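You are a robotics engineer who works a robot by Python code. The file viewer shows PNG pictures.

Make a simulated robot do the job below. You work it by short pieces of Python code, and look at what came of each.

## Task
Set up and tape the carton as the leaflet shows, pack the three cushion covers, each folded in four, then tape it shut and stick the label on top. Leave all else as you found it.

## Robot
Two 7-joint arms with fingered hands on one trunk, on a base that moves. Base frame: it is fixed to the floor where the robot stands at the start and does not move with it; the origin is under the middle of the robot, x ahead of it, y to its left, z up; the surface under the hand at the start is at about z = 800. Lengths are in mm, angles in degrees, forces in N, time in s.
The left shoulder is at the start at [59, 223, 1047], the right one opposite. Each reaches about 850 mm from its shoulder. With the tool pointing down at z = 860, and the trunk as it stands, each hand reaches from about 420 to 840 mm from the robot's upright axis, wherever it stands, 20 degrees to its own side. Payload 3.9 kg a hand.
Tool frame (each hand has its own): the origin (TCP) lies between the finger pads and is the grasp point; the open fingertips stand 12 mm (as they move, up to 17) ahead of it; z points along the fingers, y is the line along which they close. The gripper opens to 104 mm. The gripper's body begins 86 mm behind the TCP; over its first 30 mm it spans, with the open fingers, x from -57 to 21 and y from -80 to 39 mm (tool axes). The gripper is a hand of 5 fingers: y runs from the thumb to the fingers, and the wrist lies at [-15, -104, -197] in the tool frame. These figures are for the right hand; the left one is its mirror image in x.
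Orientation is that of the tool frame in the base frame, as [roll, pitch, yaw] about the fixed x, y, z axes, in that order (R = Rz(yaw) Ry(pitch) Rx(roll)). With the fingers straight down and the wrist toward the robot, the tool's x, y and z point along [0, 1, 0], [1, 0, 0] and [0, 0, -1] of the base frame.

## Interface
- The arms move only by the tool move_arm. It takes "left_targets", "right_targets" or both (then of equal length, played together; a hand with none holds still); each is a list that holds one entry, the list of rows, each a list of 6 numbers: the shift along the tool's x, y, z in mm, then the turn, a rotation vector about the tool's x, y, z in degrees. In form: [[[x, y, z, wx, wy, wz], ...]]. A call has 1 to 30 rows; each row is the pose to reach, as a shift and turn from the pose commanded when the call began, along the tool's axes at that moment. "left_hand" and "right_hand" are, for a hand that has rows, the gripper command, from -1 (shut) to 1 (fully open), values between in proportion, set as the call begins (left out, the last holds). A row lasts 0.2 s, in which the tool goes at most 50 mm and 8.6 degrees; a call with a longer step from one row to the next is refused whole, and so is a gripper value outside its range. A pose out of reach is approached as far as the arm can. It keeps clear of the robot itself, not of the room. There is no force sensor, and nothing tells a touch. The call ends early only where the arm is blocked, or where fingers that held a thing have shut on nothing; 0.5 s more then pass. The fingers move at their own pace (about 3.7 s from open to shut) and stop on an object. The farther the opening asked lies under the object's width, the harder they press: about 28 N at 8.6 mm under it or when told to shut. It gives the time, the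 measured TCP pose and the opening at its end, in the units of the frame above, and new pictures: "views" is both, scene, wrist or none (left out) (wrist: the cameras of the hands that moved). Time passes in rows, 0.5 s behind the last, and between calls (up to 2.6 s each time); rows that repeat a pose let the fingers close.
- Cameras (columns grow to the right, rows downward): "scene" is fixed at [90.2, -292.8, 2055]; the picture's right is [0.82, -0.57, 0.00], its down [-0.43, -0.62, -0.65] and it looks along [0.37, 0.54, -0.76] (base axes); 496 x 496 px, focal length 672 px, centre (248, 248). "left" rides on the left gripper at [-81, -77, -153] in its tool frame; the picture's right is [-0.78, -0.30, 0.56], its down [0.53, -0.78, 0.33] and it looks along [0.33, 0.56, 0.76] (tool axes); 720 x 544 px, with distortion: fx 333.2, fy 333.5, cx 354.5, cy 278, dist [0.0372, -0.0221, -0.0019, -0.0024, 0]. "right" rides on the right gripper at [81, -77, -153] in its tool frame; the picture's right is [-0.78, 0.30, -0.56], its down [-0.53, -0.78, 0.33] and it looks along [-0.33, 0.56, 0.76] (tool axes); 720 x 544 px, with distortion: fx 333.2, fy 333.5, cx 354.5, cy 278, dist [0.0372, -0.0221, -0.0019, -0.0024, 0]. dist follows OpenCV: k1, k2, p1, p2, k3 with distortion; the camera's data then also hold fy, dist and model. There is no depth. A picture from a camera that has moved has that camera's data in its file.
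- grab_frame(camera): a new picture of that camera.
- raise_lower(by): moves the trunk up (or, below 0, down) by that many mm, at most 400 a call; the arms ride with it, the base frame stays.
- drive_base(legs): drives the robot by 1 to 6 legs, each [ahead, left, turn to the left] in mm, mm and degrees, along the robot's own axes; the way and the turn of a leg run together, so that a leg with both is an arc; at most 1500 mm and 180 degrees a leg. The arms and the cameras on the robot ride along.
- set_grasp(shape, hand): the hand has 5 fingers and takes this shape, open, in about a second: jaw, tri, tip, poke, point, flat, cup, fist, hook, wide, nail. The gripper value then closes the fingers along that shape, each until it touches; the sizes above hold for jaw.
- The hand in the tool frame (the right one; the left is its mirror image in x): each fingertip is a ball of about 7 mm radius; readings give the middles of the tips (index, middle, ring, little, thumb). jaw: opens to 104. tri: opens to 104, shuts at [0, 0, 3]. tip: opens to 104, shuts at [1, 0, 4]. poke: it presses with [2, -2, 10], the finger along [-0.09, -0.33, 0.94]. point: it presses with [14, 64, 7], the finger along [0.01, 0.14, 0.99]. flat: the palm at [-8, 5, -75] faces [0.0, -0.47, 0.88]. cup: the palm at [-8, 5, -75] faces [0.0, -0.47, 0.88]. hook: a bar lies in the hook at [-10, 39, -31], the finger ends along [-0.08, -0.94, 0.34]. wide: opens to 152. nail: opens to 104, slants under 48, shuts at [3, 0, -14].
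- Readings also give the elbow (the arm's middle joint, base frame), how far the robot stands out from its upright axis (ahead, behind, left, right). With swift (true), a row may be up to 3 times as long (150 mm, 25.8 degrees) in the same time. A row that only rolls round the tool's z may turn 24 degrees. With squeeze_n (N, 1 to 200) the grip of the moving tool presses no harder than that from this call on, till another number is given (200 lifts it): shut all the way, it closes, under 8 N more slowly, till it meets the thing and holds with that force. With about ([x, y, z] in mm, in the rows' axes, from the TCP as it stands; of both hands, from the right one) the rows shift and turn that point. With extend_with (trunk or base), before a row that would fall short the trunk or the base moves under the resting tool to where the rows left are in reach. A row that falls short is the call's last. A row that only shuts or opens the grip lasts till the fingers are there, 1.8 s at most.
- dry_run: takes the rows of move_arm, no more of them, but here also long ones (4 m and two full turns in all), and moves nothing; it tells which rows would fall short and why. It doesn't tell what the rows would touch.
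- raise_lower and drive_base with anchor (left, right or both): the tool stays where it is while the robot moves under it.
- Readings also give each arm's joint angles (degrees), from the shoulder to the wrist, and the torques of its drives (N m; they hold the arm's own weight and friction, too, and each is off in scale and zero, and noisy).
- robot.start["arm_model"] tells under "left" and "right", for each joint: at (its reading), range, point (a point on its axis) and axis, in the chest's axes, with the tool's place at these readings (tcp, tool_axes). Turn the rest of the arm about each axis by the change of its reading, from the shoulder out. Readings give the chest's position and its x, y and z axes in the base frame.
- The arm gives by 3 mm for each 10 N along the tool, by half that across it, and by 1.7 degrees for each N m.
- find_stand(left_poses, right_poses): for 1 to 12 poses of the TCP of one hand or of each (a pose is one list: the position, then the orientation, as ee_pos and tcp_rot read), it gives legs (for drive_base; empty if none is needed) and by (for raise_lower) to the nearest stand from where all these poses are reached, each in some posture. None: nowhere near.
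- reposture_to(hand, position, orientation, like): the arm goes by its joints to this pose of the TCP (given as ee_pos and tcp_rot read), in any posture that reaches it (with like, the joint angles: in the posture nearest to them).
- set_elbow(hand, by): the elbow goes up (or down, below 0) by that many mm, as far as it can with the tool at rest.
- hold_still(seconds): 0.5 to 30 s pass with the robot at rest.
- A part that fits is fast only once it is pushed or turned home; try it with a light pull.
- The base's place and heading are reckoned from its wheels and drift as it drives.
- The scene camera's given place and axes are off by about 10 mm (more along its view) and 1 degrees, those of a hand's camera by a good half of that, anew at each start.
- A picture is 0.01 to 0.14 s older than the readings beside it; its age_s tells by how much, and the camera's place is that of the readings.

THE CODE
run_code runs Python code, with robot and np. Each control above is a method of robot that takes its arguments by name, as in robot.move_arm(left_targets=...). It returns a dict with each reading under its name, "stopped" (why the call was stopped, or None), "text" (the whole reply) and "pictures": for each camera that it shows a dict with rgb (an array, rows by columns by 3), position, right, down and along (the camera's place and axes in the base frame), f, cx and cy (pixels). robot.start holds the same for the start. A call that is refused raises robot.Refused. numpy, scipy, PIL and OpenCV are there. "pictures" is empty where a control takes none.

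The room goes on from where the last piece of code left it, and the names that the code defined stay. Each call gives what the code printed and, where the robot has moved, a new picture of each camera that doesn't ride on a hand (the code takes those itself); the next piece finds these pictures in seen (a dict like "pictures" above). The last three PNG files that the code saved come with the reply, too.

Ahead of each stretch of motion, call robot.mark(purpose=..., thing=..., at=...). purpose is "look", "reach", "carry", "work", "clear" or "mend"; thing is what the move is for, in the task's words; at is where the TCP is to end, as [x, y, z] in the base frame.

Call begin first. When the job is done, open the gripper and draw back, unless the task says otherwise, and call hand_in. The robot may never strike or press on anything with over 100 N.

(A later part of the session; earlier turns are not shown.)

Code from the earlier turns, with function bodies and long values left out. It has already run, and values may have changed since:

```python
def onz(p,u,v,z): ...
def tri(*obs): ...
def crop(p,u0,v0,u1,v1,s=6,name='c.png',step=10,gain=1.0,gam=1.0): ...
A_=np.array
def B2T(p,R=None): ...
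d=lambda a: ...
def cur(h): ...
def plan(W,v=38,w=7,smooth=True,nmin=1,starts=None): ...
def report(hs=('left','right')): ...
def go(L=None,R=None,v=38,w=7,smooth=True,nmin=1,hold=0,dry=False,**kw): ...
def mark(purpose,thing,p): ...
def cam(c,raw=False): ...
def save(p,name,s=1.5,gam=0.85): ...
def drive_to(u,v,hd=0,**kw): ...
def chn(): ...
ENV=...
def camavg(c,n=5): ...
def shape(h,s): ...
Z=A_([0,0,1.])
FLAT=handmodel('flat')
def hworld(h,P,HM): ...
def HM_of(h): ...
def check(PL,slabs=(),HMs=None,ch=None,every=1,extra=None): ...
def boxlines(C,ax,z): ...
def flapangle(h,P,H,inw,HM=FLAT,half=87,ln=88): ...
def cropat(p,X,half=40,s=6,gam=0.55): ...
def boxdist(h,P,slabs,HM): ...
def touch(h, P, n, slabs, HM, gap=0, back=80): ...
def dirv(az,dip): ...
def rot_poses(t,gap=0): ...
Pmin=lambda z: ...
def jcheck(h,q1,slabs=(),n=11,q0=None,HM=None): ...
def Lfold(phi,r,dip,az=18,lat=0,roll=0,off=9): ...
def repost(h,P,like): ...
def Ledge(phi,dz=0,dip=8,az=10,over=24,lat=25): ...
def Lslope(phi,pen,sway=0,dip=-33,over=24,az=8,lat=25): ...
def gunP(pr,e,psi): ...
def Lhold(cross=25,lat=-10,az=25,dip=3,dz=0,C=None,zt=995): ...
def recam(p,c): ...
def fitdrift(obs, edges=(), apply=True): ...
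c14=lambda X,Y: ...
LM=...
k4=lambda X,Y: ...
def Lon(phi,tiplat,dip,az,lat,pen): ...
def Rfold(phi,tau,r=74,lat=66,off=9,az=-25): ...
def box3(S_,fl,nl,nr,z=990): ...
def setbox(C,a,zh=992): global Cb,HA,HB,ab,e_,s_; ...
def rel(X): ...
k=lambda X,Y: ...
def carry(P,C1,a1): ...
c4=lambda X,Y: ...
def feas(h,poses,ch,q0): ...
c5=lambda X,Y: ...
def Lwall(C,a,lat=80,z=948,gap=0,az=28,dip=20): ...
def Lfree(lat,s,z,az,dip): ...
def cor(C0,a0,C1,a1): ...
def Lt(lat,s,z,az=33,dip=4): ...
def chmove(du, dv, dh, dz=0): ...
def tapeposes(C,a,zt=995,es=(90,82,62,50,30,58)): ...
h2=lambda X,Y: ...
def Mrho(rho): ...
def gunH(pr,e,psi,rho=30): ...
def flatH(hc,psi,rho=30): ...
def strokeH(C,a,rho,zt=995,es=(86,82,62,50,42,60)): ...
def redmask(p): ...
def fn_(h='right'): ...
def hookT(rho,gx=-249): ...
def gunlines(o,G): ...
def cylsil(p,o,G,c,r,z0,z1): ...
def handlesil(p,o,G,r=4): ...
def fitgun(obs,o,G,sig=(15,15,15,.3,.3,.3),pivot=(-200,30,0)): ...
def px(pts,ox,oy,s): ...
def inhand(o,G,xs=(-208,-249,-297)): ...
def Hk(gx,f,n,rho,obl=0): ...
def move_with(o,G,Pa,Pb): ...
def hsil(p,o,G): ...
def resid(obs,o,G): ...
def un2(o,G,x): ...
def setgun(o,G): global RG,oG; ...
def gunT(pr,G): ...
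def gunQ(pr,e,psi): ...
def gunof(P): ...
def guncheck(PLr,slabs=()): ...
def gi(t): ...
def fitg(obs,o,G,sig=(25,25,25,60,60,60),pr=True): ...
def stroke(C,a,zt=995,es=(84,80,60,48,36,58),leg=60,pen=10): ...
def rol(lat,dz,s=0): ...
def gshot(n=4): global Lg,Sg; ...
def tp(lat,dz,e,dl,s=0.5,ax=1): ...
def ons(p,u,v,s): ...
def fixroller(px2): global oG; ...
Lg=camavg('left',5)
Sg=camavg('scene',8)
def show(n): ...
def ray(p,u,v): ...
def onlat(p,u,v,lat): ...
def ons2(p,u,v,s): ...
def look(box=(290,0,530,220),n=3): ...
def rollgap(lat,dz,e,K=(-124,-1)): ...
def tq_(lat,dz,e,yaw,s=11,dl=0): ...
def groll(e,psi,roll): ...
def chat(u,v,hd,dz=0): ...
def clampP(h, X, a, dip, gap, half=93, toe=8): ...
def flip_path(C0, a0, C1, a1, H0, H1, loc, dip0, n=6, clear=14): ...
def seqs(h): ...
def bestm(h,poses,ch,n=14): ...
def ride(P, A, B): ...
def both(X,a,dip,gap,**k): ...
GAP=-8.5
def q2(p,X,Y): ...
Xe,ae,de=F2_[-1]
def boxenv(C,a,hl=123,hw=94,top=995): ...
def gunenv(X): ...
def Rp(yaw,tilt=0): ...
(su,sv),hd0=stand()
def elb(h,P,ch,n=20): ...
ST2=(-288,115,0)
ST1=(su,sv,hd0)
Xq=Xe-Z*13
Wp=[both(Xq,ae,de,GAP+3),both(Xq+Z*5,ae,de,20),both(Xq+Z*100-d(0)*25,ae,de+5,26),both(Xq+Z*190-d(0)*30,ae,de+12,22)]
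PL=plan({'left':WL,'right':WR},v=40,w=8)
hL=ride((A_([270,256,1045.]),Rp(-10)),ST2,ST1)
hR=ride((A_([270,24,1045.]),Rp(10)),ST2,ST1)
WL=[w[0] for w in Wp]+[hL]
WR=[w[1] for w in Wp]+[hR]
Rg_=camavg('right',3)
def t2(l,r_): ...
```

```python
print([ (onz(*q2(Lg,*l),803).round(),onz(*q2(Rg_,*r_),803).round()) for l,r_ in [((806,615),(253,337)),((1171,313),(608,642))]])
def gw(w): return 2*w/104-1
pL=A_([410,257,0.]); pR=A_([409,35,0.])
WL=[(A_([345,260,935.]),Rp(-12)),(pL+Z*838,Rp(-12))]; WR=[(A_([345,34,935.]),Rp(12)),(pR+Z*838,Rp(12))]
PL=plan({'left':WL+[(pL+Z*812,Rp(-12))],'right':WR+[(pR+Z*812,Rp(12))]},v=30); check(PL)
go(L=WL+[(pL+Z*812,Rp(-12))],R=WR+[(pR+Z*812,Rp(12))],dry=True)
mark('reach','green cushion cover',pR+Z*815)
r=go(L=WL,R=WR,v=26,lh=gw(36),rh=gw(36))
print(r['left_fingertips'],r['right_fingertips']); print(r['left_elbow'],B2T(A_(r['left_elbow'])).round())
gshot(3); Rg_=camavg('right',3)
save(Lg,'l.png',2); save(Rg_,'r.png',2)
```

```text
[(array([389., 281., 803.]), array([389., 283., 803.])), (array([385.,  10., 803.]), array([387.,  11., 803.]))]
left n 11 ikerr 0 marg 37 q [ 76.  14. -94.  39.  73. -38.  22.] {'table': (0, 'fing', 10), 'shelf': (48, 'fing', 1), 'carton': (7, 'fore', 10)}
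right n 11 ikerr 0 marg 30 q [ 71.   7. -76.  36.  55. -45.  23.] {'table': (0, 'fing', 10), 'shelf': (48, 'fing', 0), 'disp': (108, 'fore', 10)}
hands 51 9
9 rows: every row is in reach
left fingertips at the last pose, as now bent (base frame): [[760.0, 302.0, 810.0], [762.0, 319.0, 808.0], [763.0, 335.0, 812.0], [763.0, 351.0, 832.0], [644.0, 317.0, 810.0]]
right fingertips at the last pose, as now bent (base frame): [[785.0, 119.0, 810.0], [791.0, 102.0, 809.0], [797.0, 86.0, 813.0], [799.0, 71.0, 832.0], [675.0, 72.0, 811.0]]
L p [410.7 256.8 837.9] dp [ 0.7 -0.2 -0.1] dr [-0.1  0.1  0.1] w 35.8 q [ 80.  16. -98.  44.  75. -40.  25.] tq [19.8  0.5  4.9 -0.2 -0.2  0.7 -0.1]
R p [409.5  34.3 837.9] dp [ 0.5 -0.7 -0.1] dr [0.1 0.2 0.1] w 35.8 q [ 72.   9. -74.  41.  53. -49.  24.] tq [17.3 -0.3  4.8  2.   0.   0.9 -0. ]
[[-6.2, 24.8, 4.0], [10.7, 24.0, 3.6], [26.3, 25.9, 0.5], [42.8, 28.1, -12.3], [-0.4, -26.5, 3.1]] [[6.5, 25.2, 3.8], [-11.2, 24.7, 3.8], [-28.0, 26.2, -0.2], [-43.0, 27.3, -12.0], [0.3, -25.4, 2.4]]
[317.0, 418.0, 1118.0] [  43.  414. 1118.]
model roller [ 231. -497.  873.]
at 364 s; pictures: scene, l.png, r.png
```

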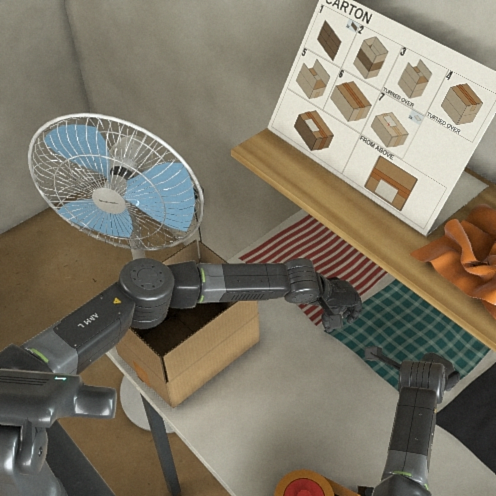

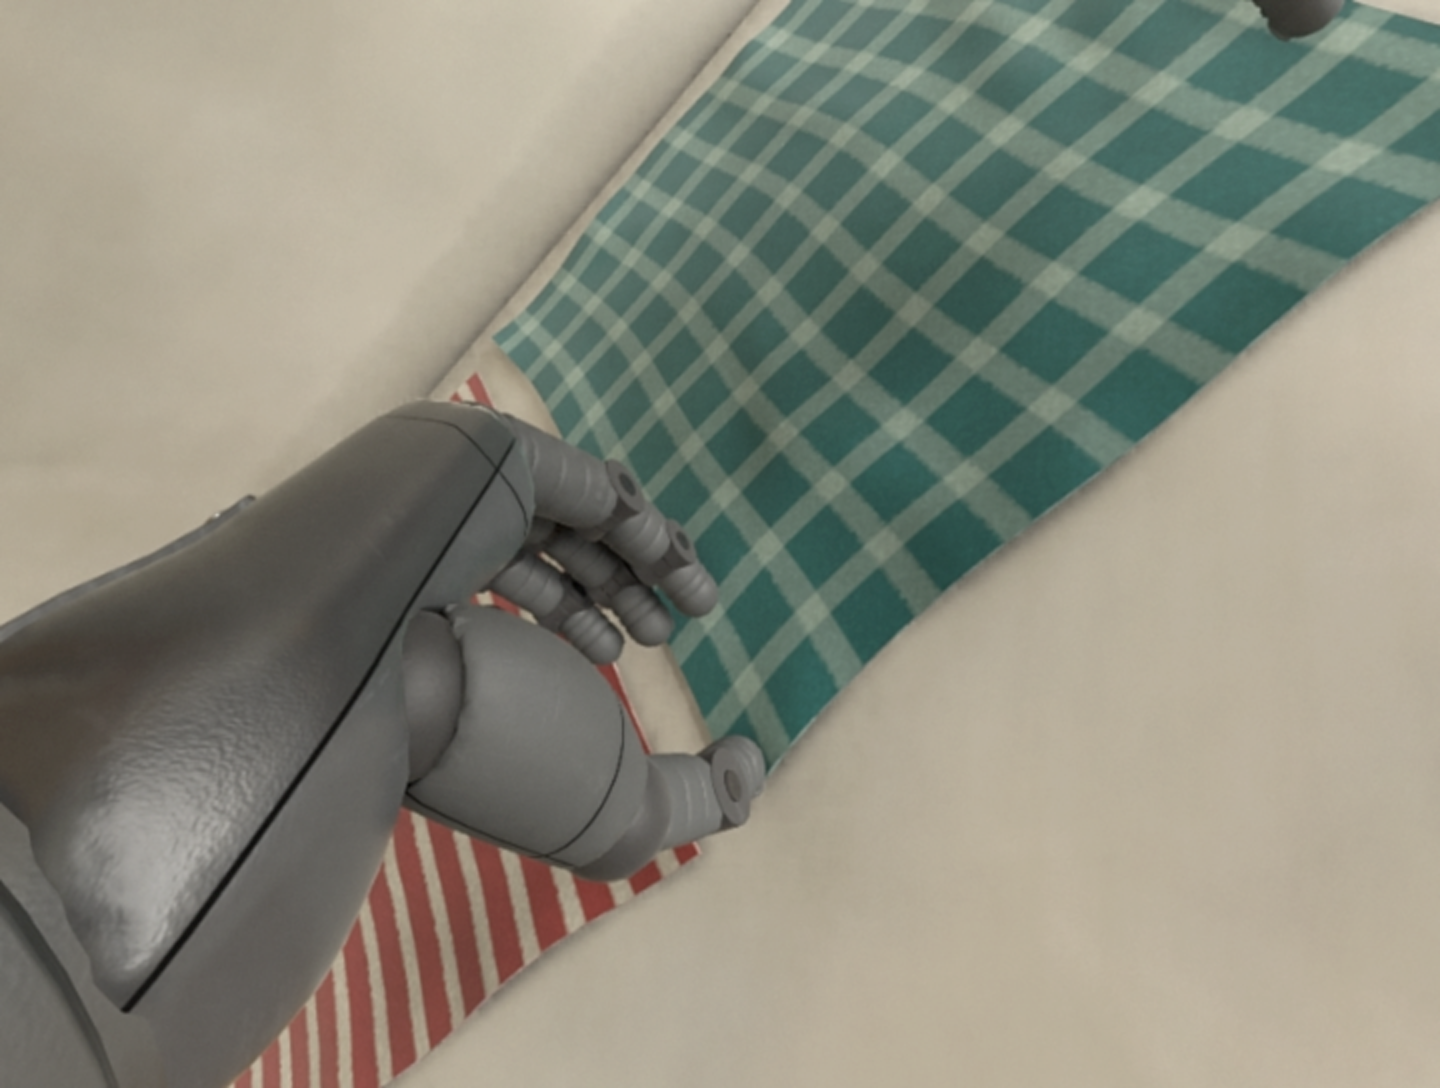

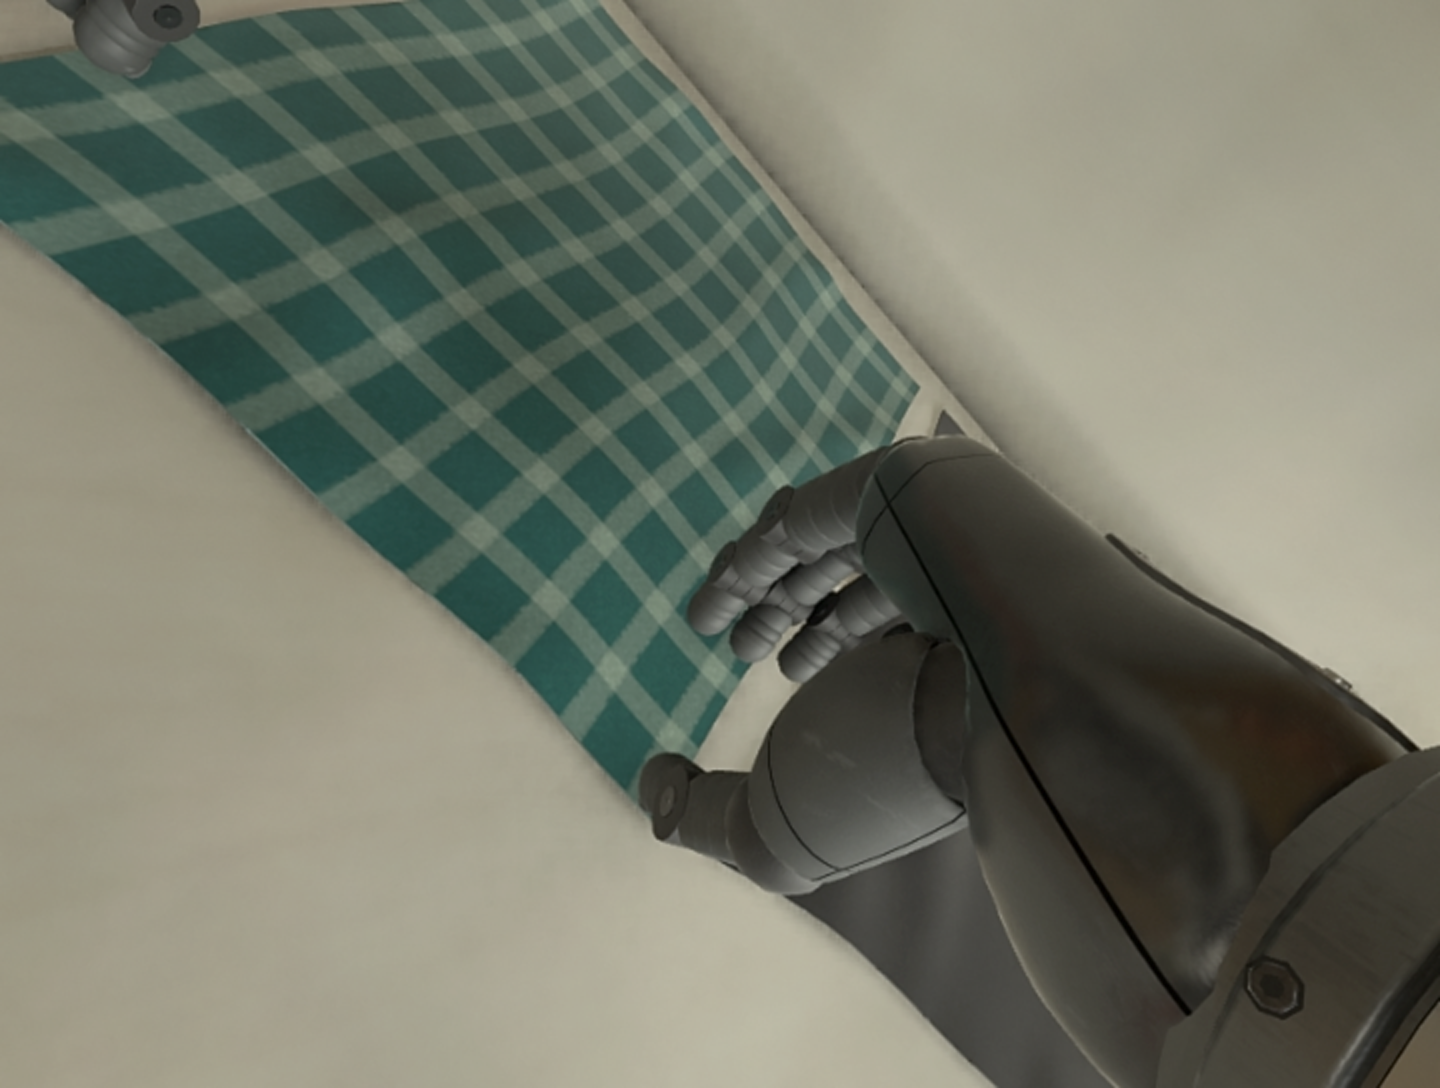

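```python
ZP=810.5
r=go(L=[(pL+Z*ZP,Rp(-12))],R=[(pR+Z*ZP,Rp(12))],v=10)
print(r['left_fingertips'],r['right_fingertips'])
mark('work','green cushion cover',pR+Z*ZP)
r=go(L=[cur('left')],R=[cur('right')],hold=6,lh=-1,rh=-1)
print(r['left_fingertips'],r['right_fingertips'])
gshot(3); Rg_=camavg('right',3)
crop(Lg,220,220,480,460,4,'l.png',20); crop(Rg_,240,220,500,460,4,'r.png',20)
```

```text
L p [411.  256.6 812.7] dp [ 1.  -0.4  2.2] dr [-0.1 -0.1  0.1] w 35.8 q [ 77.  14. -97.  39.  75. -37.  23.] tq [16.9 -0.5  3.8 -0.4 -0.   0.5 -0.1]
R p [409.6  34.3 812.8] dp [ 0.6 -0.7  2.3] dr [0.2 0.  0.2] w 35.9 q [ 70.   7. -73.  36.  53. -45.  22.] tq [15.  -0.5  3.2  1.4  0.   0.6 -0.2]
[[-5.6, 23.9, 3.7], [10.8, 23.8, 2.6], [26.3, 25.9, 0.5], [42.8, 28.1, -12.3], [-0.4, -26.5, 3.1]] [[6.5, 25.2, 3.8], [-11.2, 24.7, 3.8], [-28.0, 26.2, -0.2], [-43.0, 27.3, -12.0], [0.3, -25.4, 2.4]]
L p [410.8 255.2 812.9] dp [ 0.8 -1.8  2.4] dr [-0.2 -0.1  0.1] w 0.0 q [ 77.  13. -97.  38.  75. -37.  22.] tq [16.8  1.9  2.9 -0.7 -0.4  0.1 -0.1]
R p [409.7  37.  813.6] dp [0.7 2.  3.1] dr [ 0.2 -0.1  0.3] w 0.0 q [ 70.   7. -73.  35.  54. -45.  21.] tq [14.4  1.3  2.8  0.7 -0.3  0.2 -0.2]
[[-5.5, -2.6, 2.5], [12.4, 8.7, 4.2], [26.9, -0.8, -0.3], [43.4, 1.0, -11.0], [4.6, 2.5, 0.3]] [[5.0, 6.0, 5.1], [-13.0, 0.4, 3.4], [-27.9, 0.6, -0.2], [-43.1, 0.7, -11.2], [-1.9, -6.8, 3.3]]
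model roller [ 232. -494.  848.]
at 369 s; pictures: scene, l.png, r.png
```

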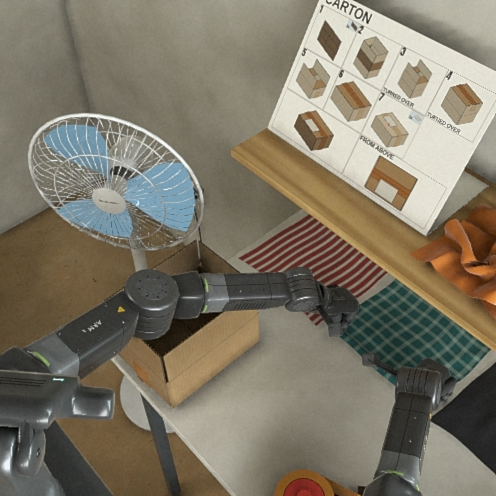

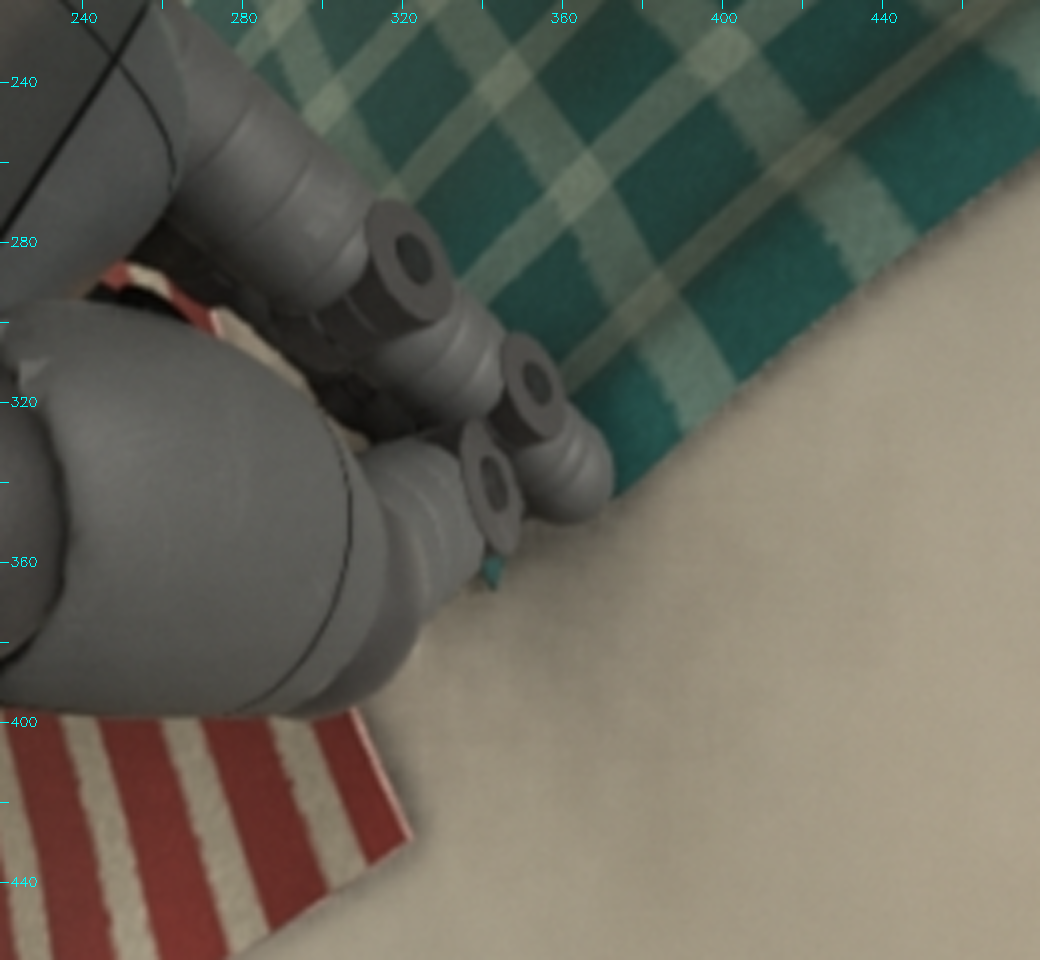

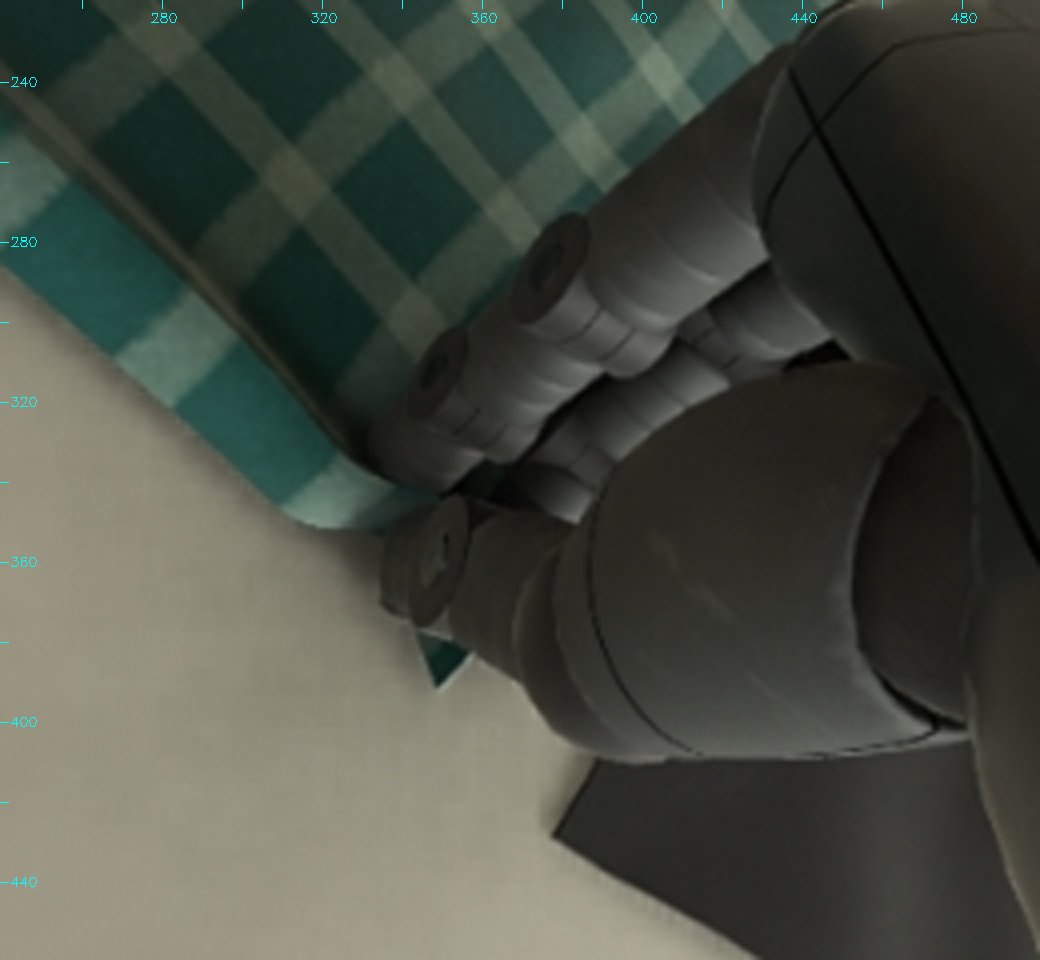

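```python
r=go(L=[(pL+A_([-8,0,850]),Rp(-12))],R=[(pR+A_([-8,0,850]),Rp(12))],v=12)
print(r['left_fingertips'],r['right_fingertips'])
gshot(3); Rg_=camavg('right',3)
save(Lg,'l.png',1.6); save(Rg_,'r.png',1.6)
```

```text
L p [402.2 256.5 849.8] dp [ 0.2 -0.5 -0.2] dr [-0.1  0.1  0.1] w 0.0 q [  82.   18. -100.   50.   73.  -40.   30.] tq [20.   1.2  4.8 -0.8 -0.5  0.5 -0.1]
R p [401.5  34.7 850.4] dp [ 0.5 -0.3  0.4] dr [0.1 0.2 0.1] w 0.0 q [ 73.  12. -75.  47.  53. -51.  28.] tq [17.  -0.1  5.6  1.4 -0.1  0.8 -0.1]
[[-5.7, -5.5, 1.0], [11.5, 9.3, 3.2], [26.9, -0.8, -0.3], [43.4, 1.0, -11.0], [3.8, 5.4, -0.9]] [[6.6, 7.0, 5.3], [-12.3, -2.4, 2.1], [-27.9, 0.6, -0.2], [-43.1, 0.7, -11.2], [-1.9, -0.6, 2.1]]
model roller [ 223. -496.  886.]
at 371 s; pictures: scene, l.png, r.png
```

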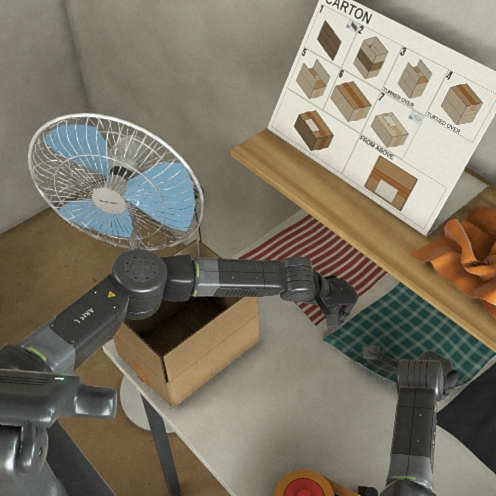

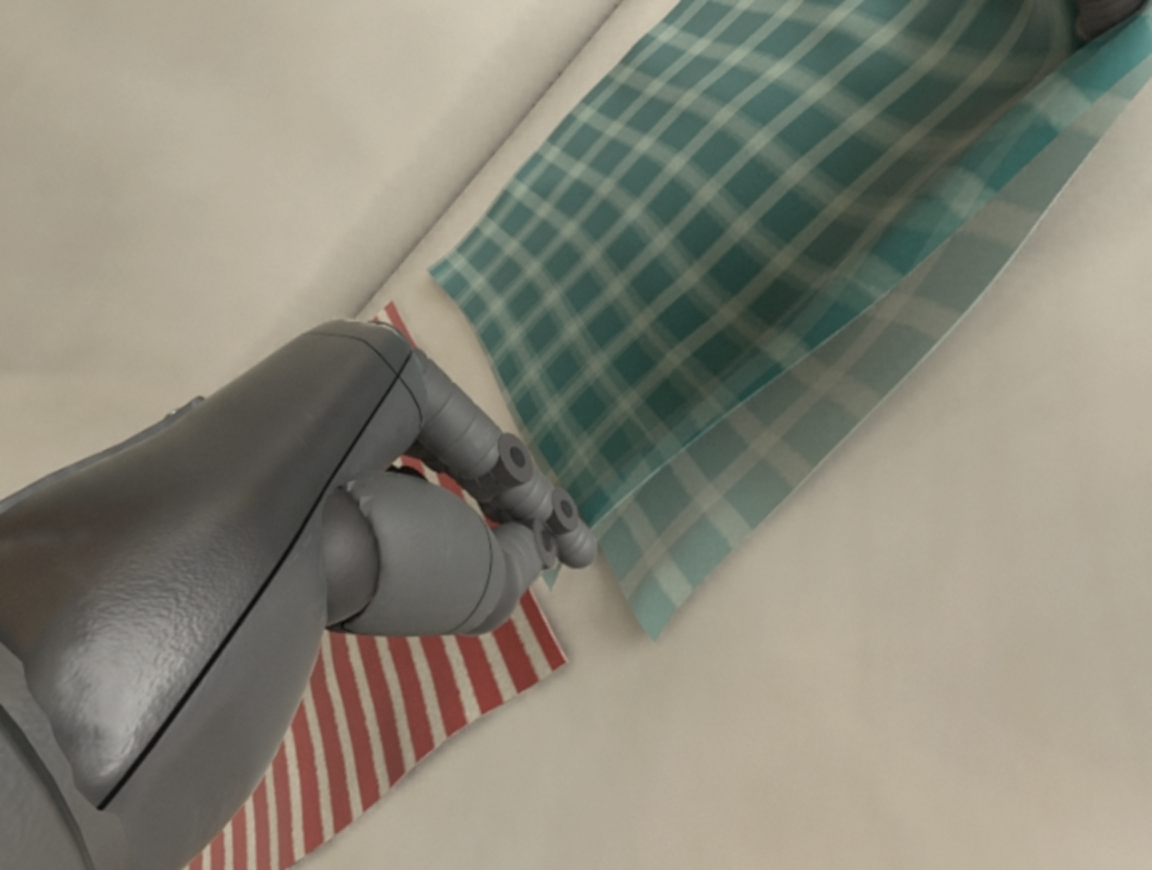

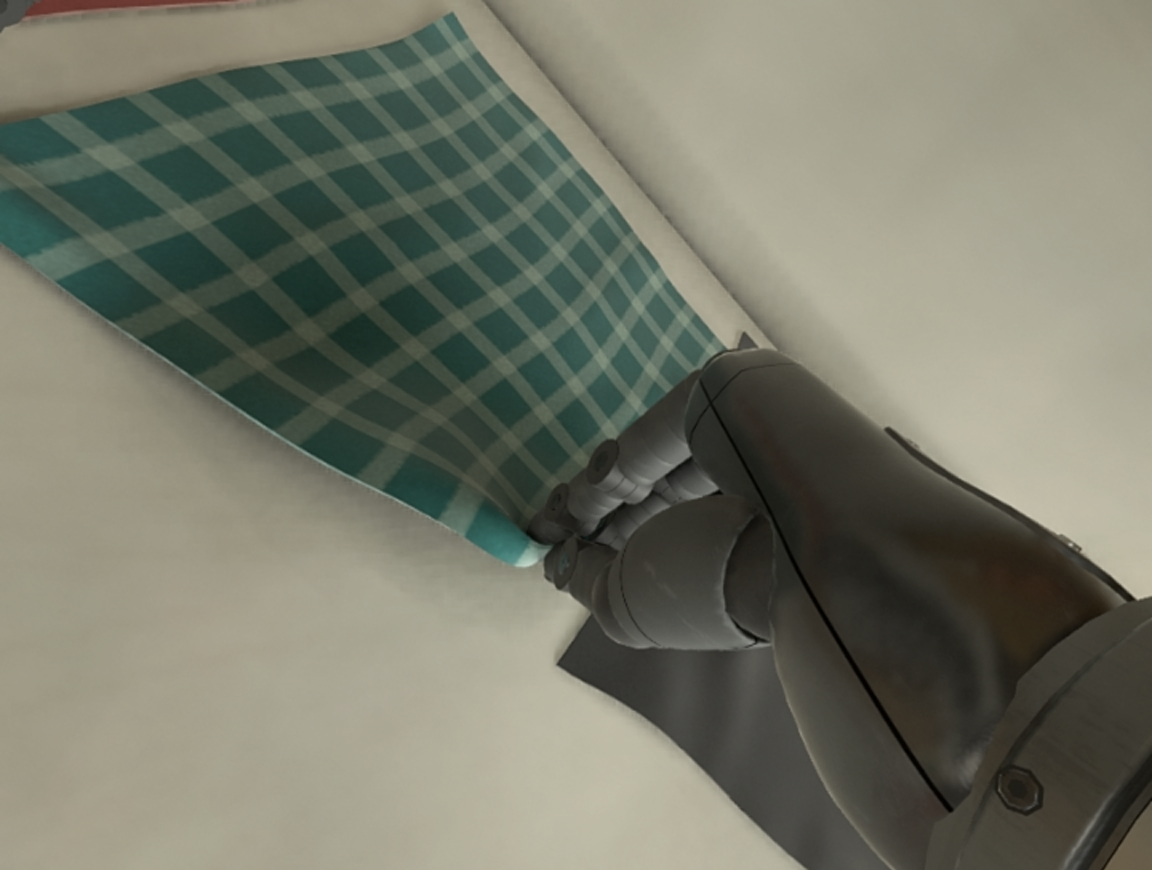

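```python
Lg=cam('left'); Rg_=cam('right'); Sg=camavg('scene',3)
save(Lg,'l.png',2); crop(Rg_,280,280,420,420,7,'r.png',20,gam=0.7); crop(Sg,290,260,496,440,5,'s.png',20)
```

```text
at 371 s; pictures: l.png, r.png, s.png
```

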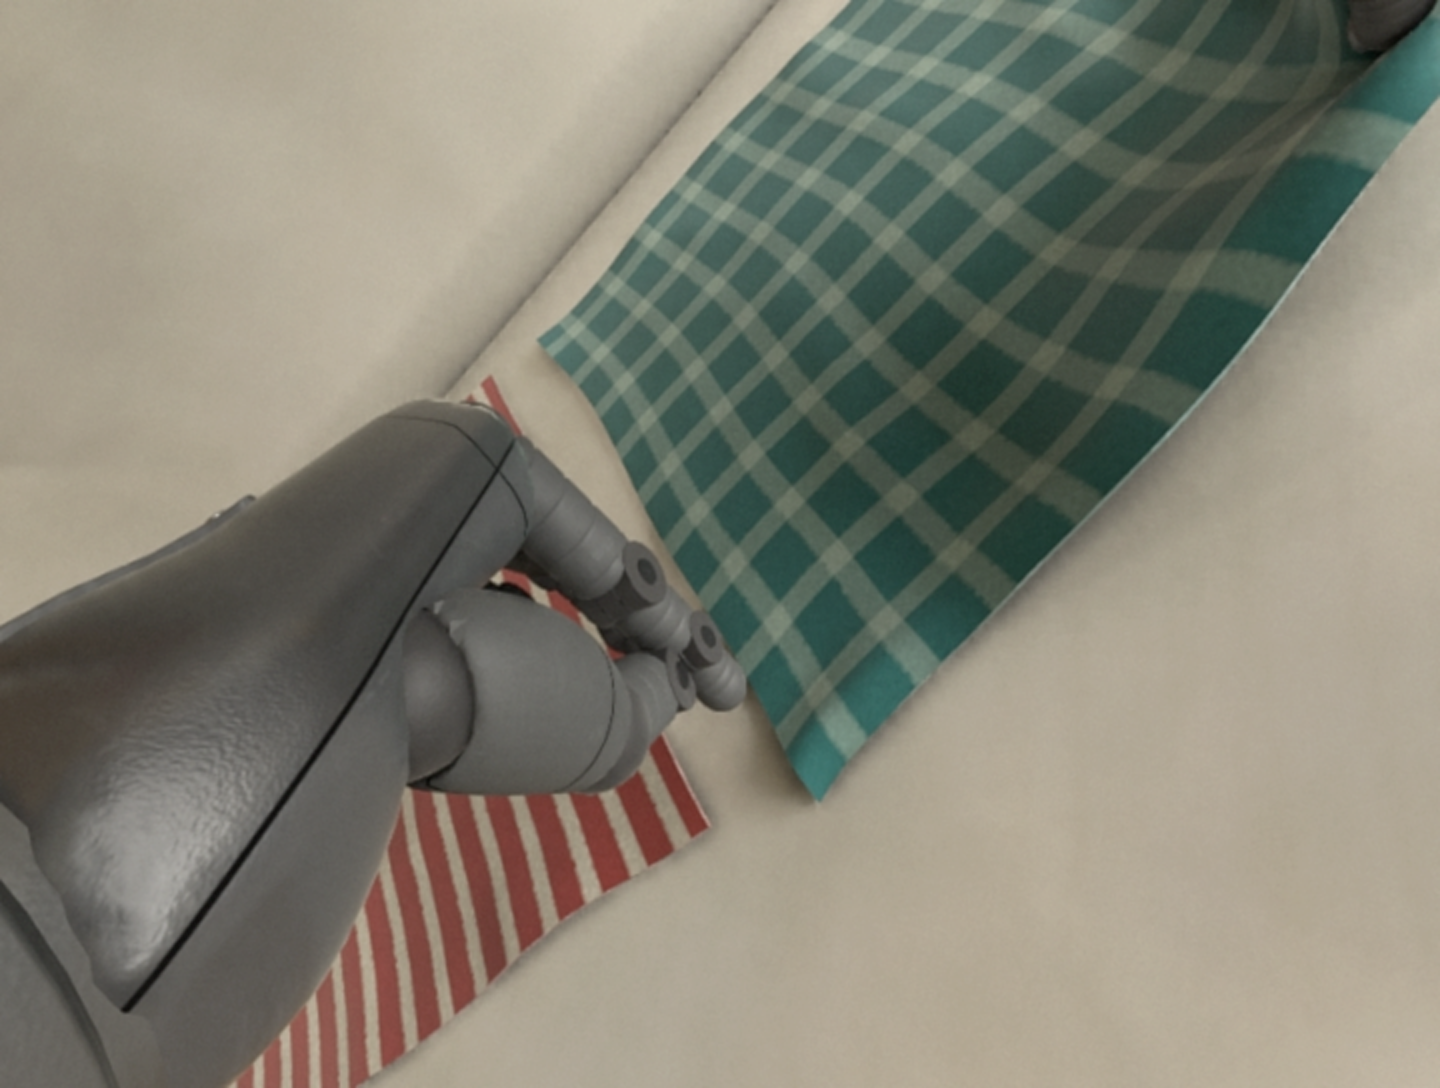

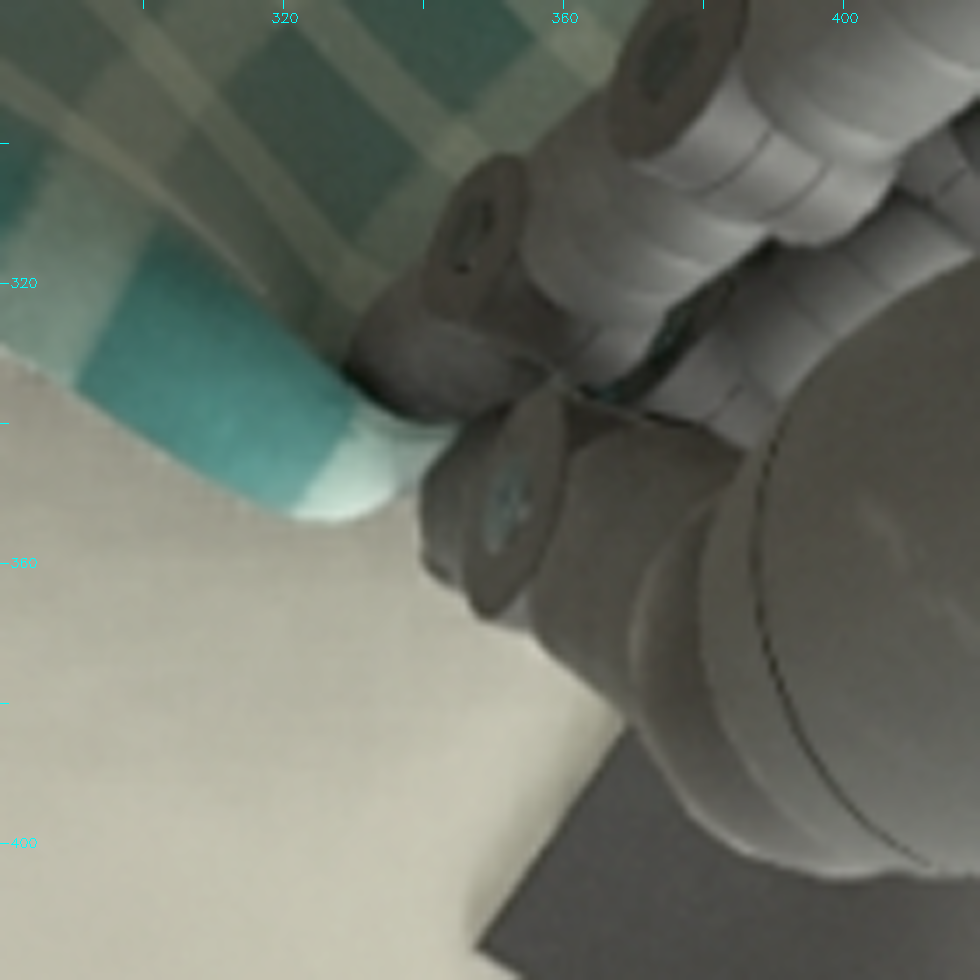

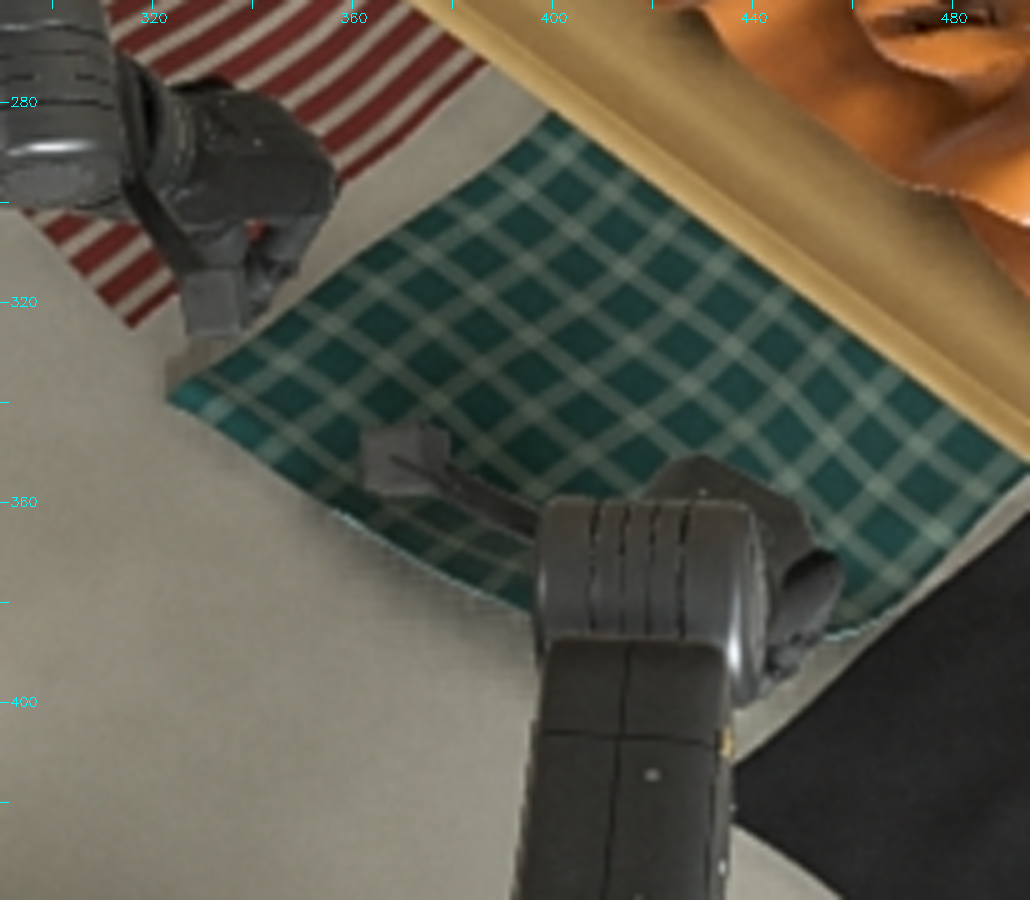

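```python
cNL=onz(*q2(Lg,819,801),805); print(cNL, onz(*q2(Lg,1040,560),810), onz(*q2(Lg,537,342),803))
pL=A_([cNL[0]+36,cNL[1]-30,0.]); print(pL)
mark('mend','green cushion cover',pL+Z*ZP)
r=go(L=[(pL+Z*840,Rp(-12))],v=4,hold=4,lh=gw(58))
r=go(L=[(pL+Z*810,Rp(-12))],v=10)
print(r['left_fingertips'])
r=go(L=[cur('left')],hold=9,lh=-1,squeeze_n=12)
print(r['left_fingertips'])
Lg=cam('left'); crop(Lg,220,200,500,460,4,'l.png',20)
```

```text
[369.12 262.38 805.  ] [379.61 170.57 810.  ] [653.24 257.48 803.  ]
[405.12 232.38   0.  ]
L p [405.8 231.9 839.8] dp [ 0.7 -0.5 -0.2] dr [-0.1  0.2  0.1] w 57.5 q [  81.   14. -100.   45.   73.  -40.   30.] tq [19.6  0.3  4.9 -0.5 -0.2  0.7 -0. ]
L p [406.4 231.9 812.8] dp [ 1.3 -0.4  2.8] dr [-0.1 -0.2  0.1] w 57.2 q [ 78.  12. -99.  40.  72. -38.  28.] tq [16.4 -0.6  3.5 -0.3 -0.2  0.4 -0. ]
[[-6.2, 34.7, 3.6], [10.7, 35.5, 3.6], [27.4, 36.4, -0.5], [43.6, 39.3, -11.5], [-0.5, -37.0, 2.4]]
L p [406.5 230.8 814.6] dp [ 1.4 -1.6  4.6] dr [-0.2 -0.1  0.1] w 0.0 q [ 78.  12. -99.  40.  73. -38.  28.] tq [15.2  0.3  2.5 -0.4 -0.2 -0.  -0.1]
[[-7.6, 3.0, 4.2], [11.7, 2.2, 4.5], [27.8, 0.3, -0.5], [43.0, 1.8, -11.9], [0.6, -9.4, 4.7]]
at 379 s; pictures: scene, l.png
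```

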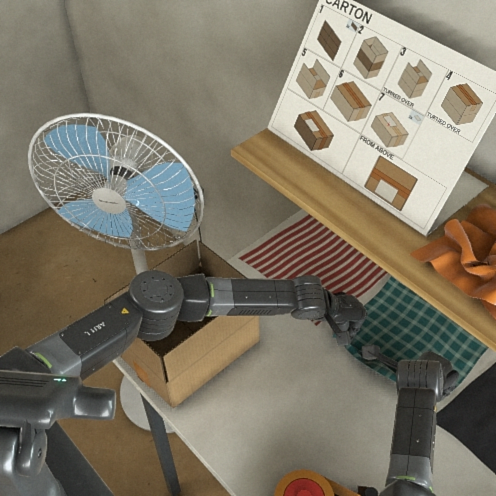

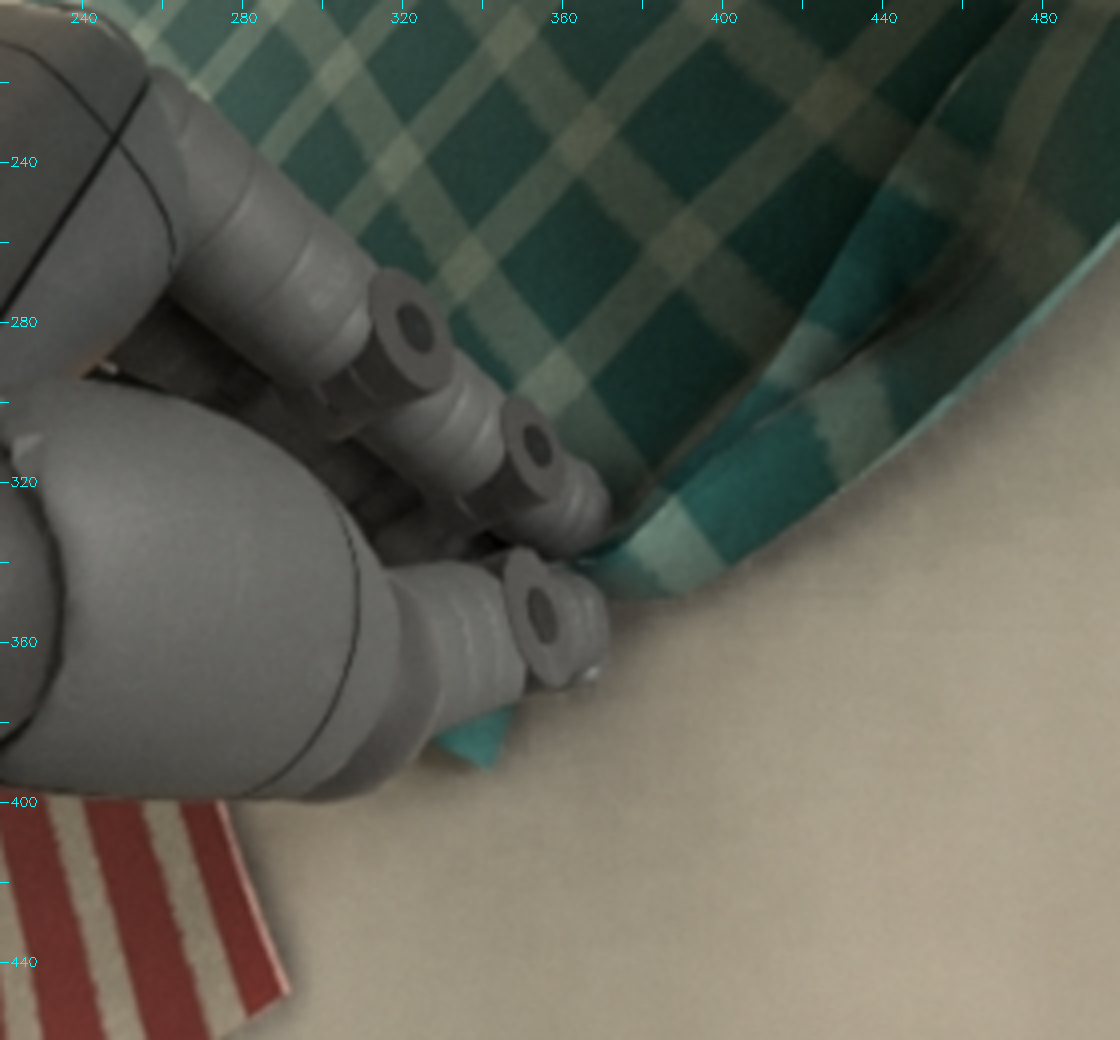

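```python
def two(u,z,vl=243,vr=36,yl=-12,yr=12,tilt=0,du=0): return (A_([u+du,vl,z],float),Rp(yl,tilt)),(A_([u,vr,z],float),Rp(yr,tilt))
Wp=[two(398,850,238,35),two(330,880),two(205,892)]
mark('work','green cushion cover',Wp[-1][1][0])
r=go(L=[w[0] for w in Wp],R=[w[1] for w in Wp],v=24,squeeze_n=12)
print(r['left_fingertips'],r['right_fingertips'])
def snap(n=1,s=1.6):
    global Lg,Rg_,Sg
    Lg=cam('left'); Rg_=cam('right'); Sg=camavg('scene',3)
    save(Lg,'l.png',s); save(Rg_,'r.png',s); save(Sg,'s.png',2)
snap()
```

```text
L p [205.  242.3 891.4] dp [-0.  -0.7 -0.6] dr [-0.1  0.1  0.2] w 0.0 q [  90.   41. -106.  111.   46.  -59.   73.] tq [14.5  1.9  6.8  0.2 -0.6 -0.4 -0.2]
R p [204.8  35.3 892. ] dp [-0.2 -0.7  0. ] dr [ 0.2 -0.1 -0. ] w 0.0 q [ 68.  36. -77. 109.  39. -75.  62.] tq [12.6  2.2  7.7  1.4 -0.4 -0.2 -0.1]
[[-6.1, 4.0, 4.6], [11.6, 2.7, 5.1], [27.8, 0.3, -0.5], [43.0, 1.8, -11.9], [0.6, -8.7, 4.3]] [[6.5, 5.3, 4.6], [-11.1, -0.4, 3.1], [-27.9, 0.6, -0.2], [-43.1, 0.7, -11.2], [-2.3, 0.1, 2.3]]
at 382 s; pictures: scene, l.png, r.png, s.png
```

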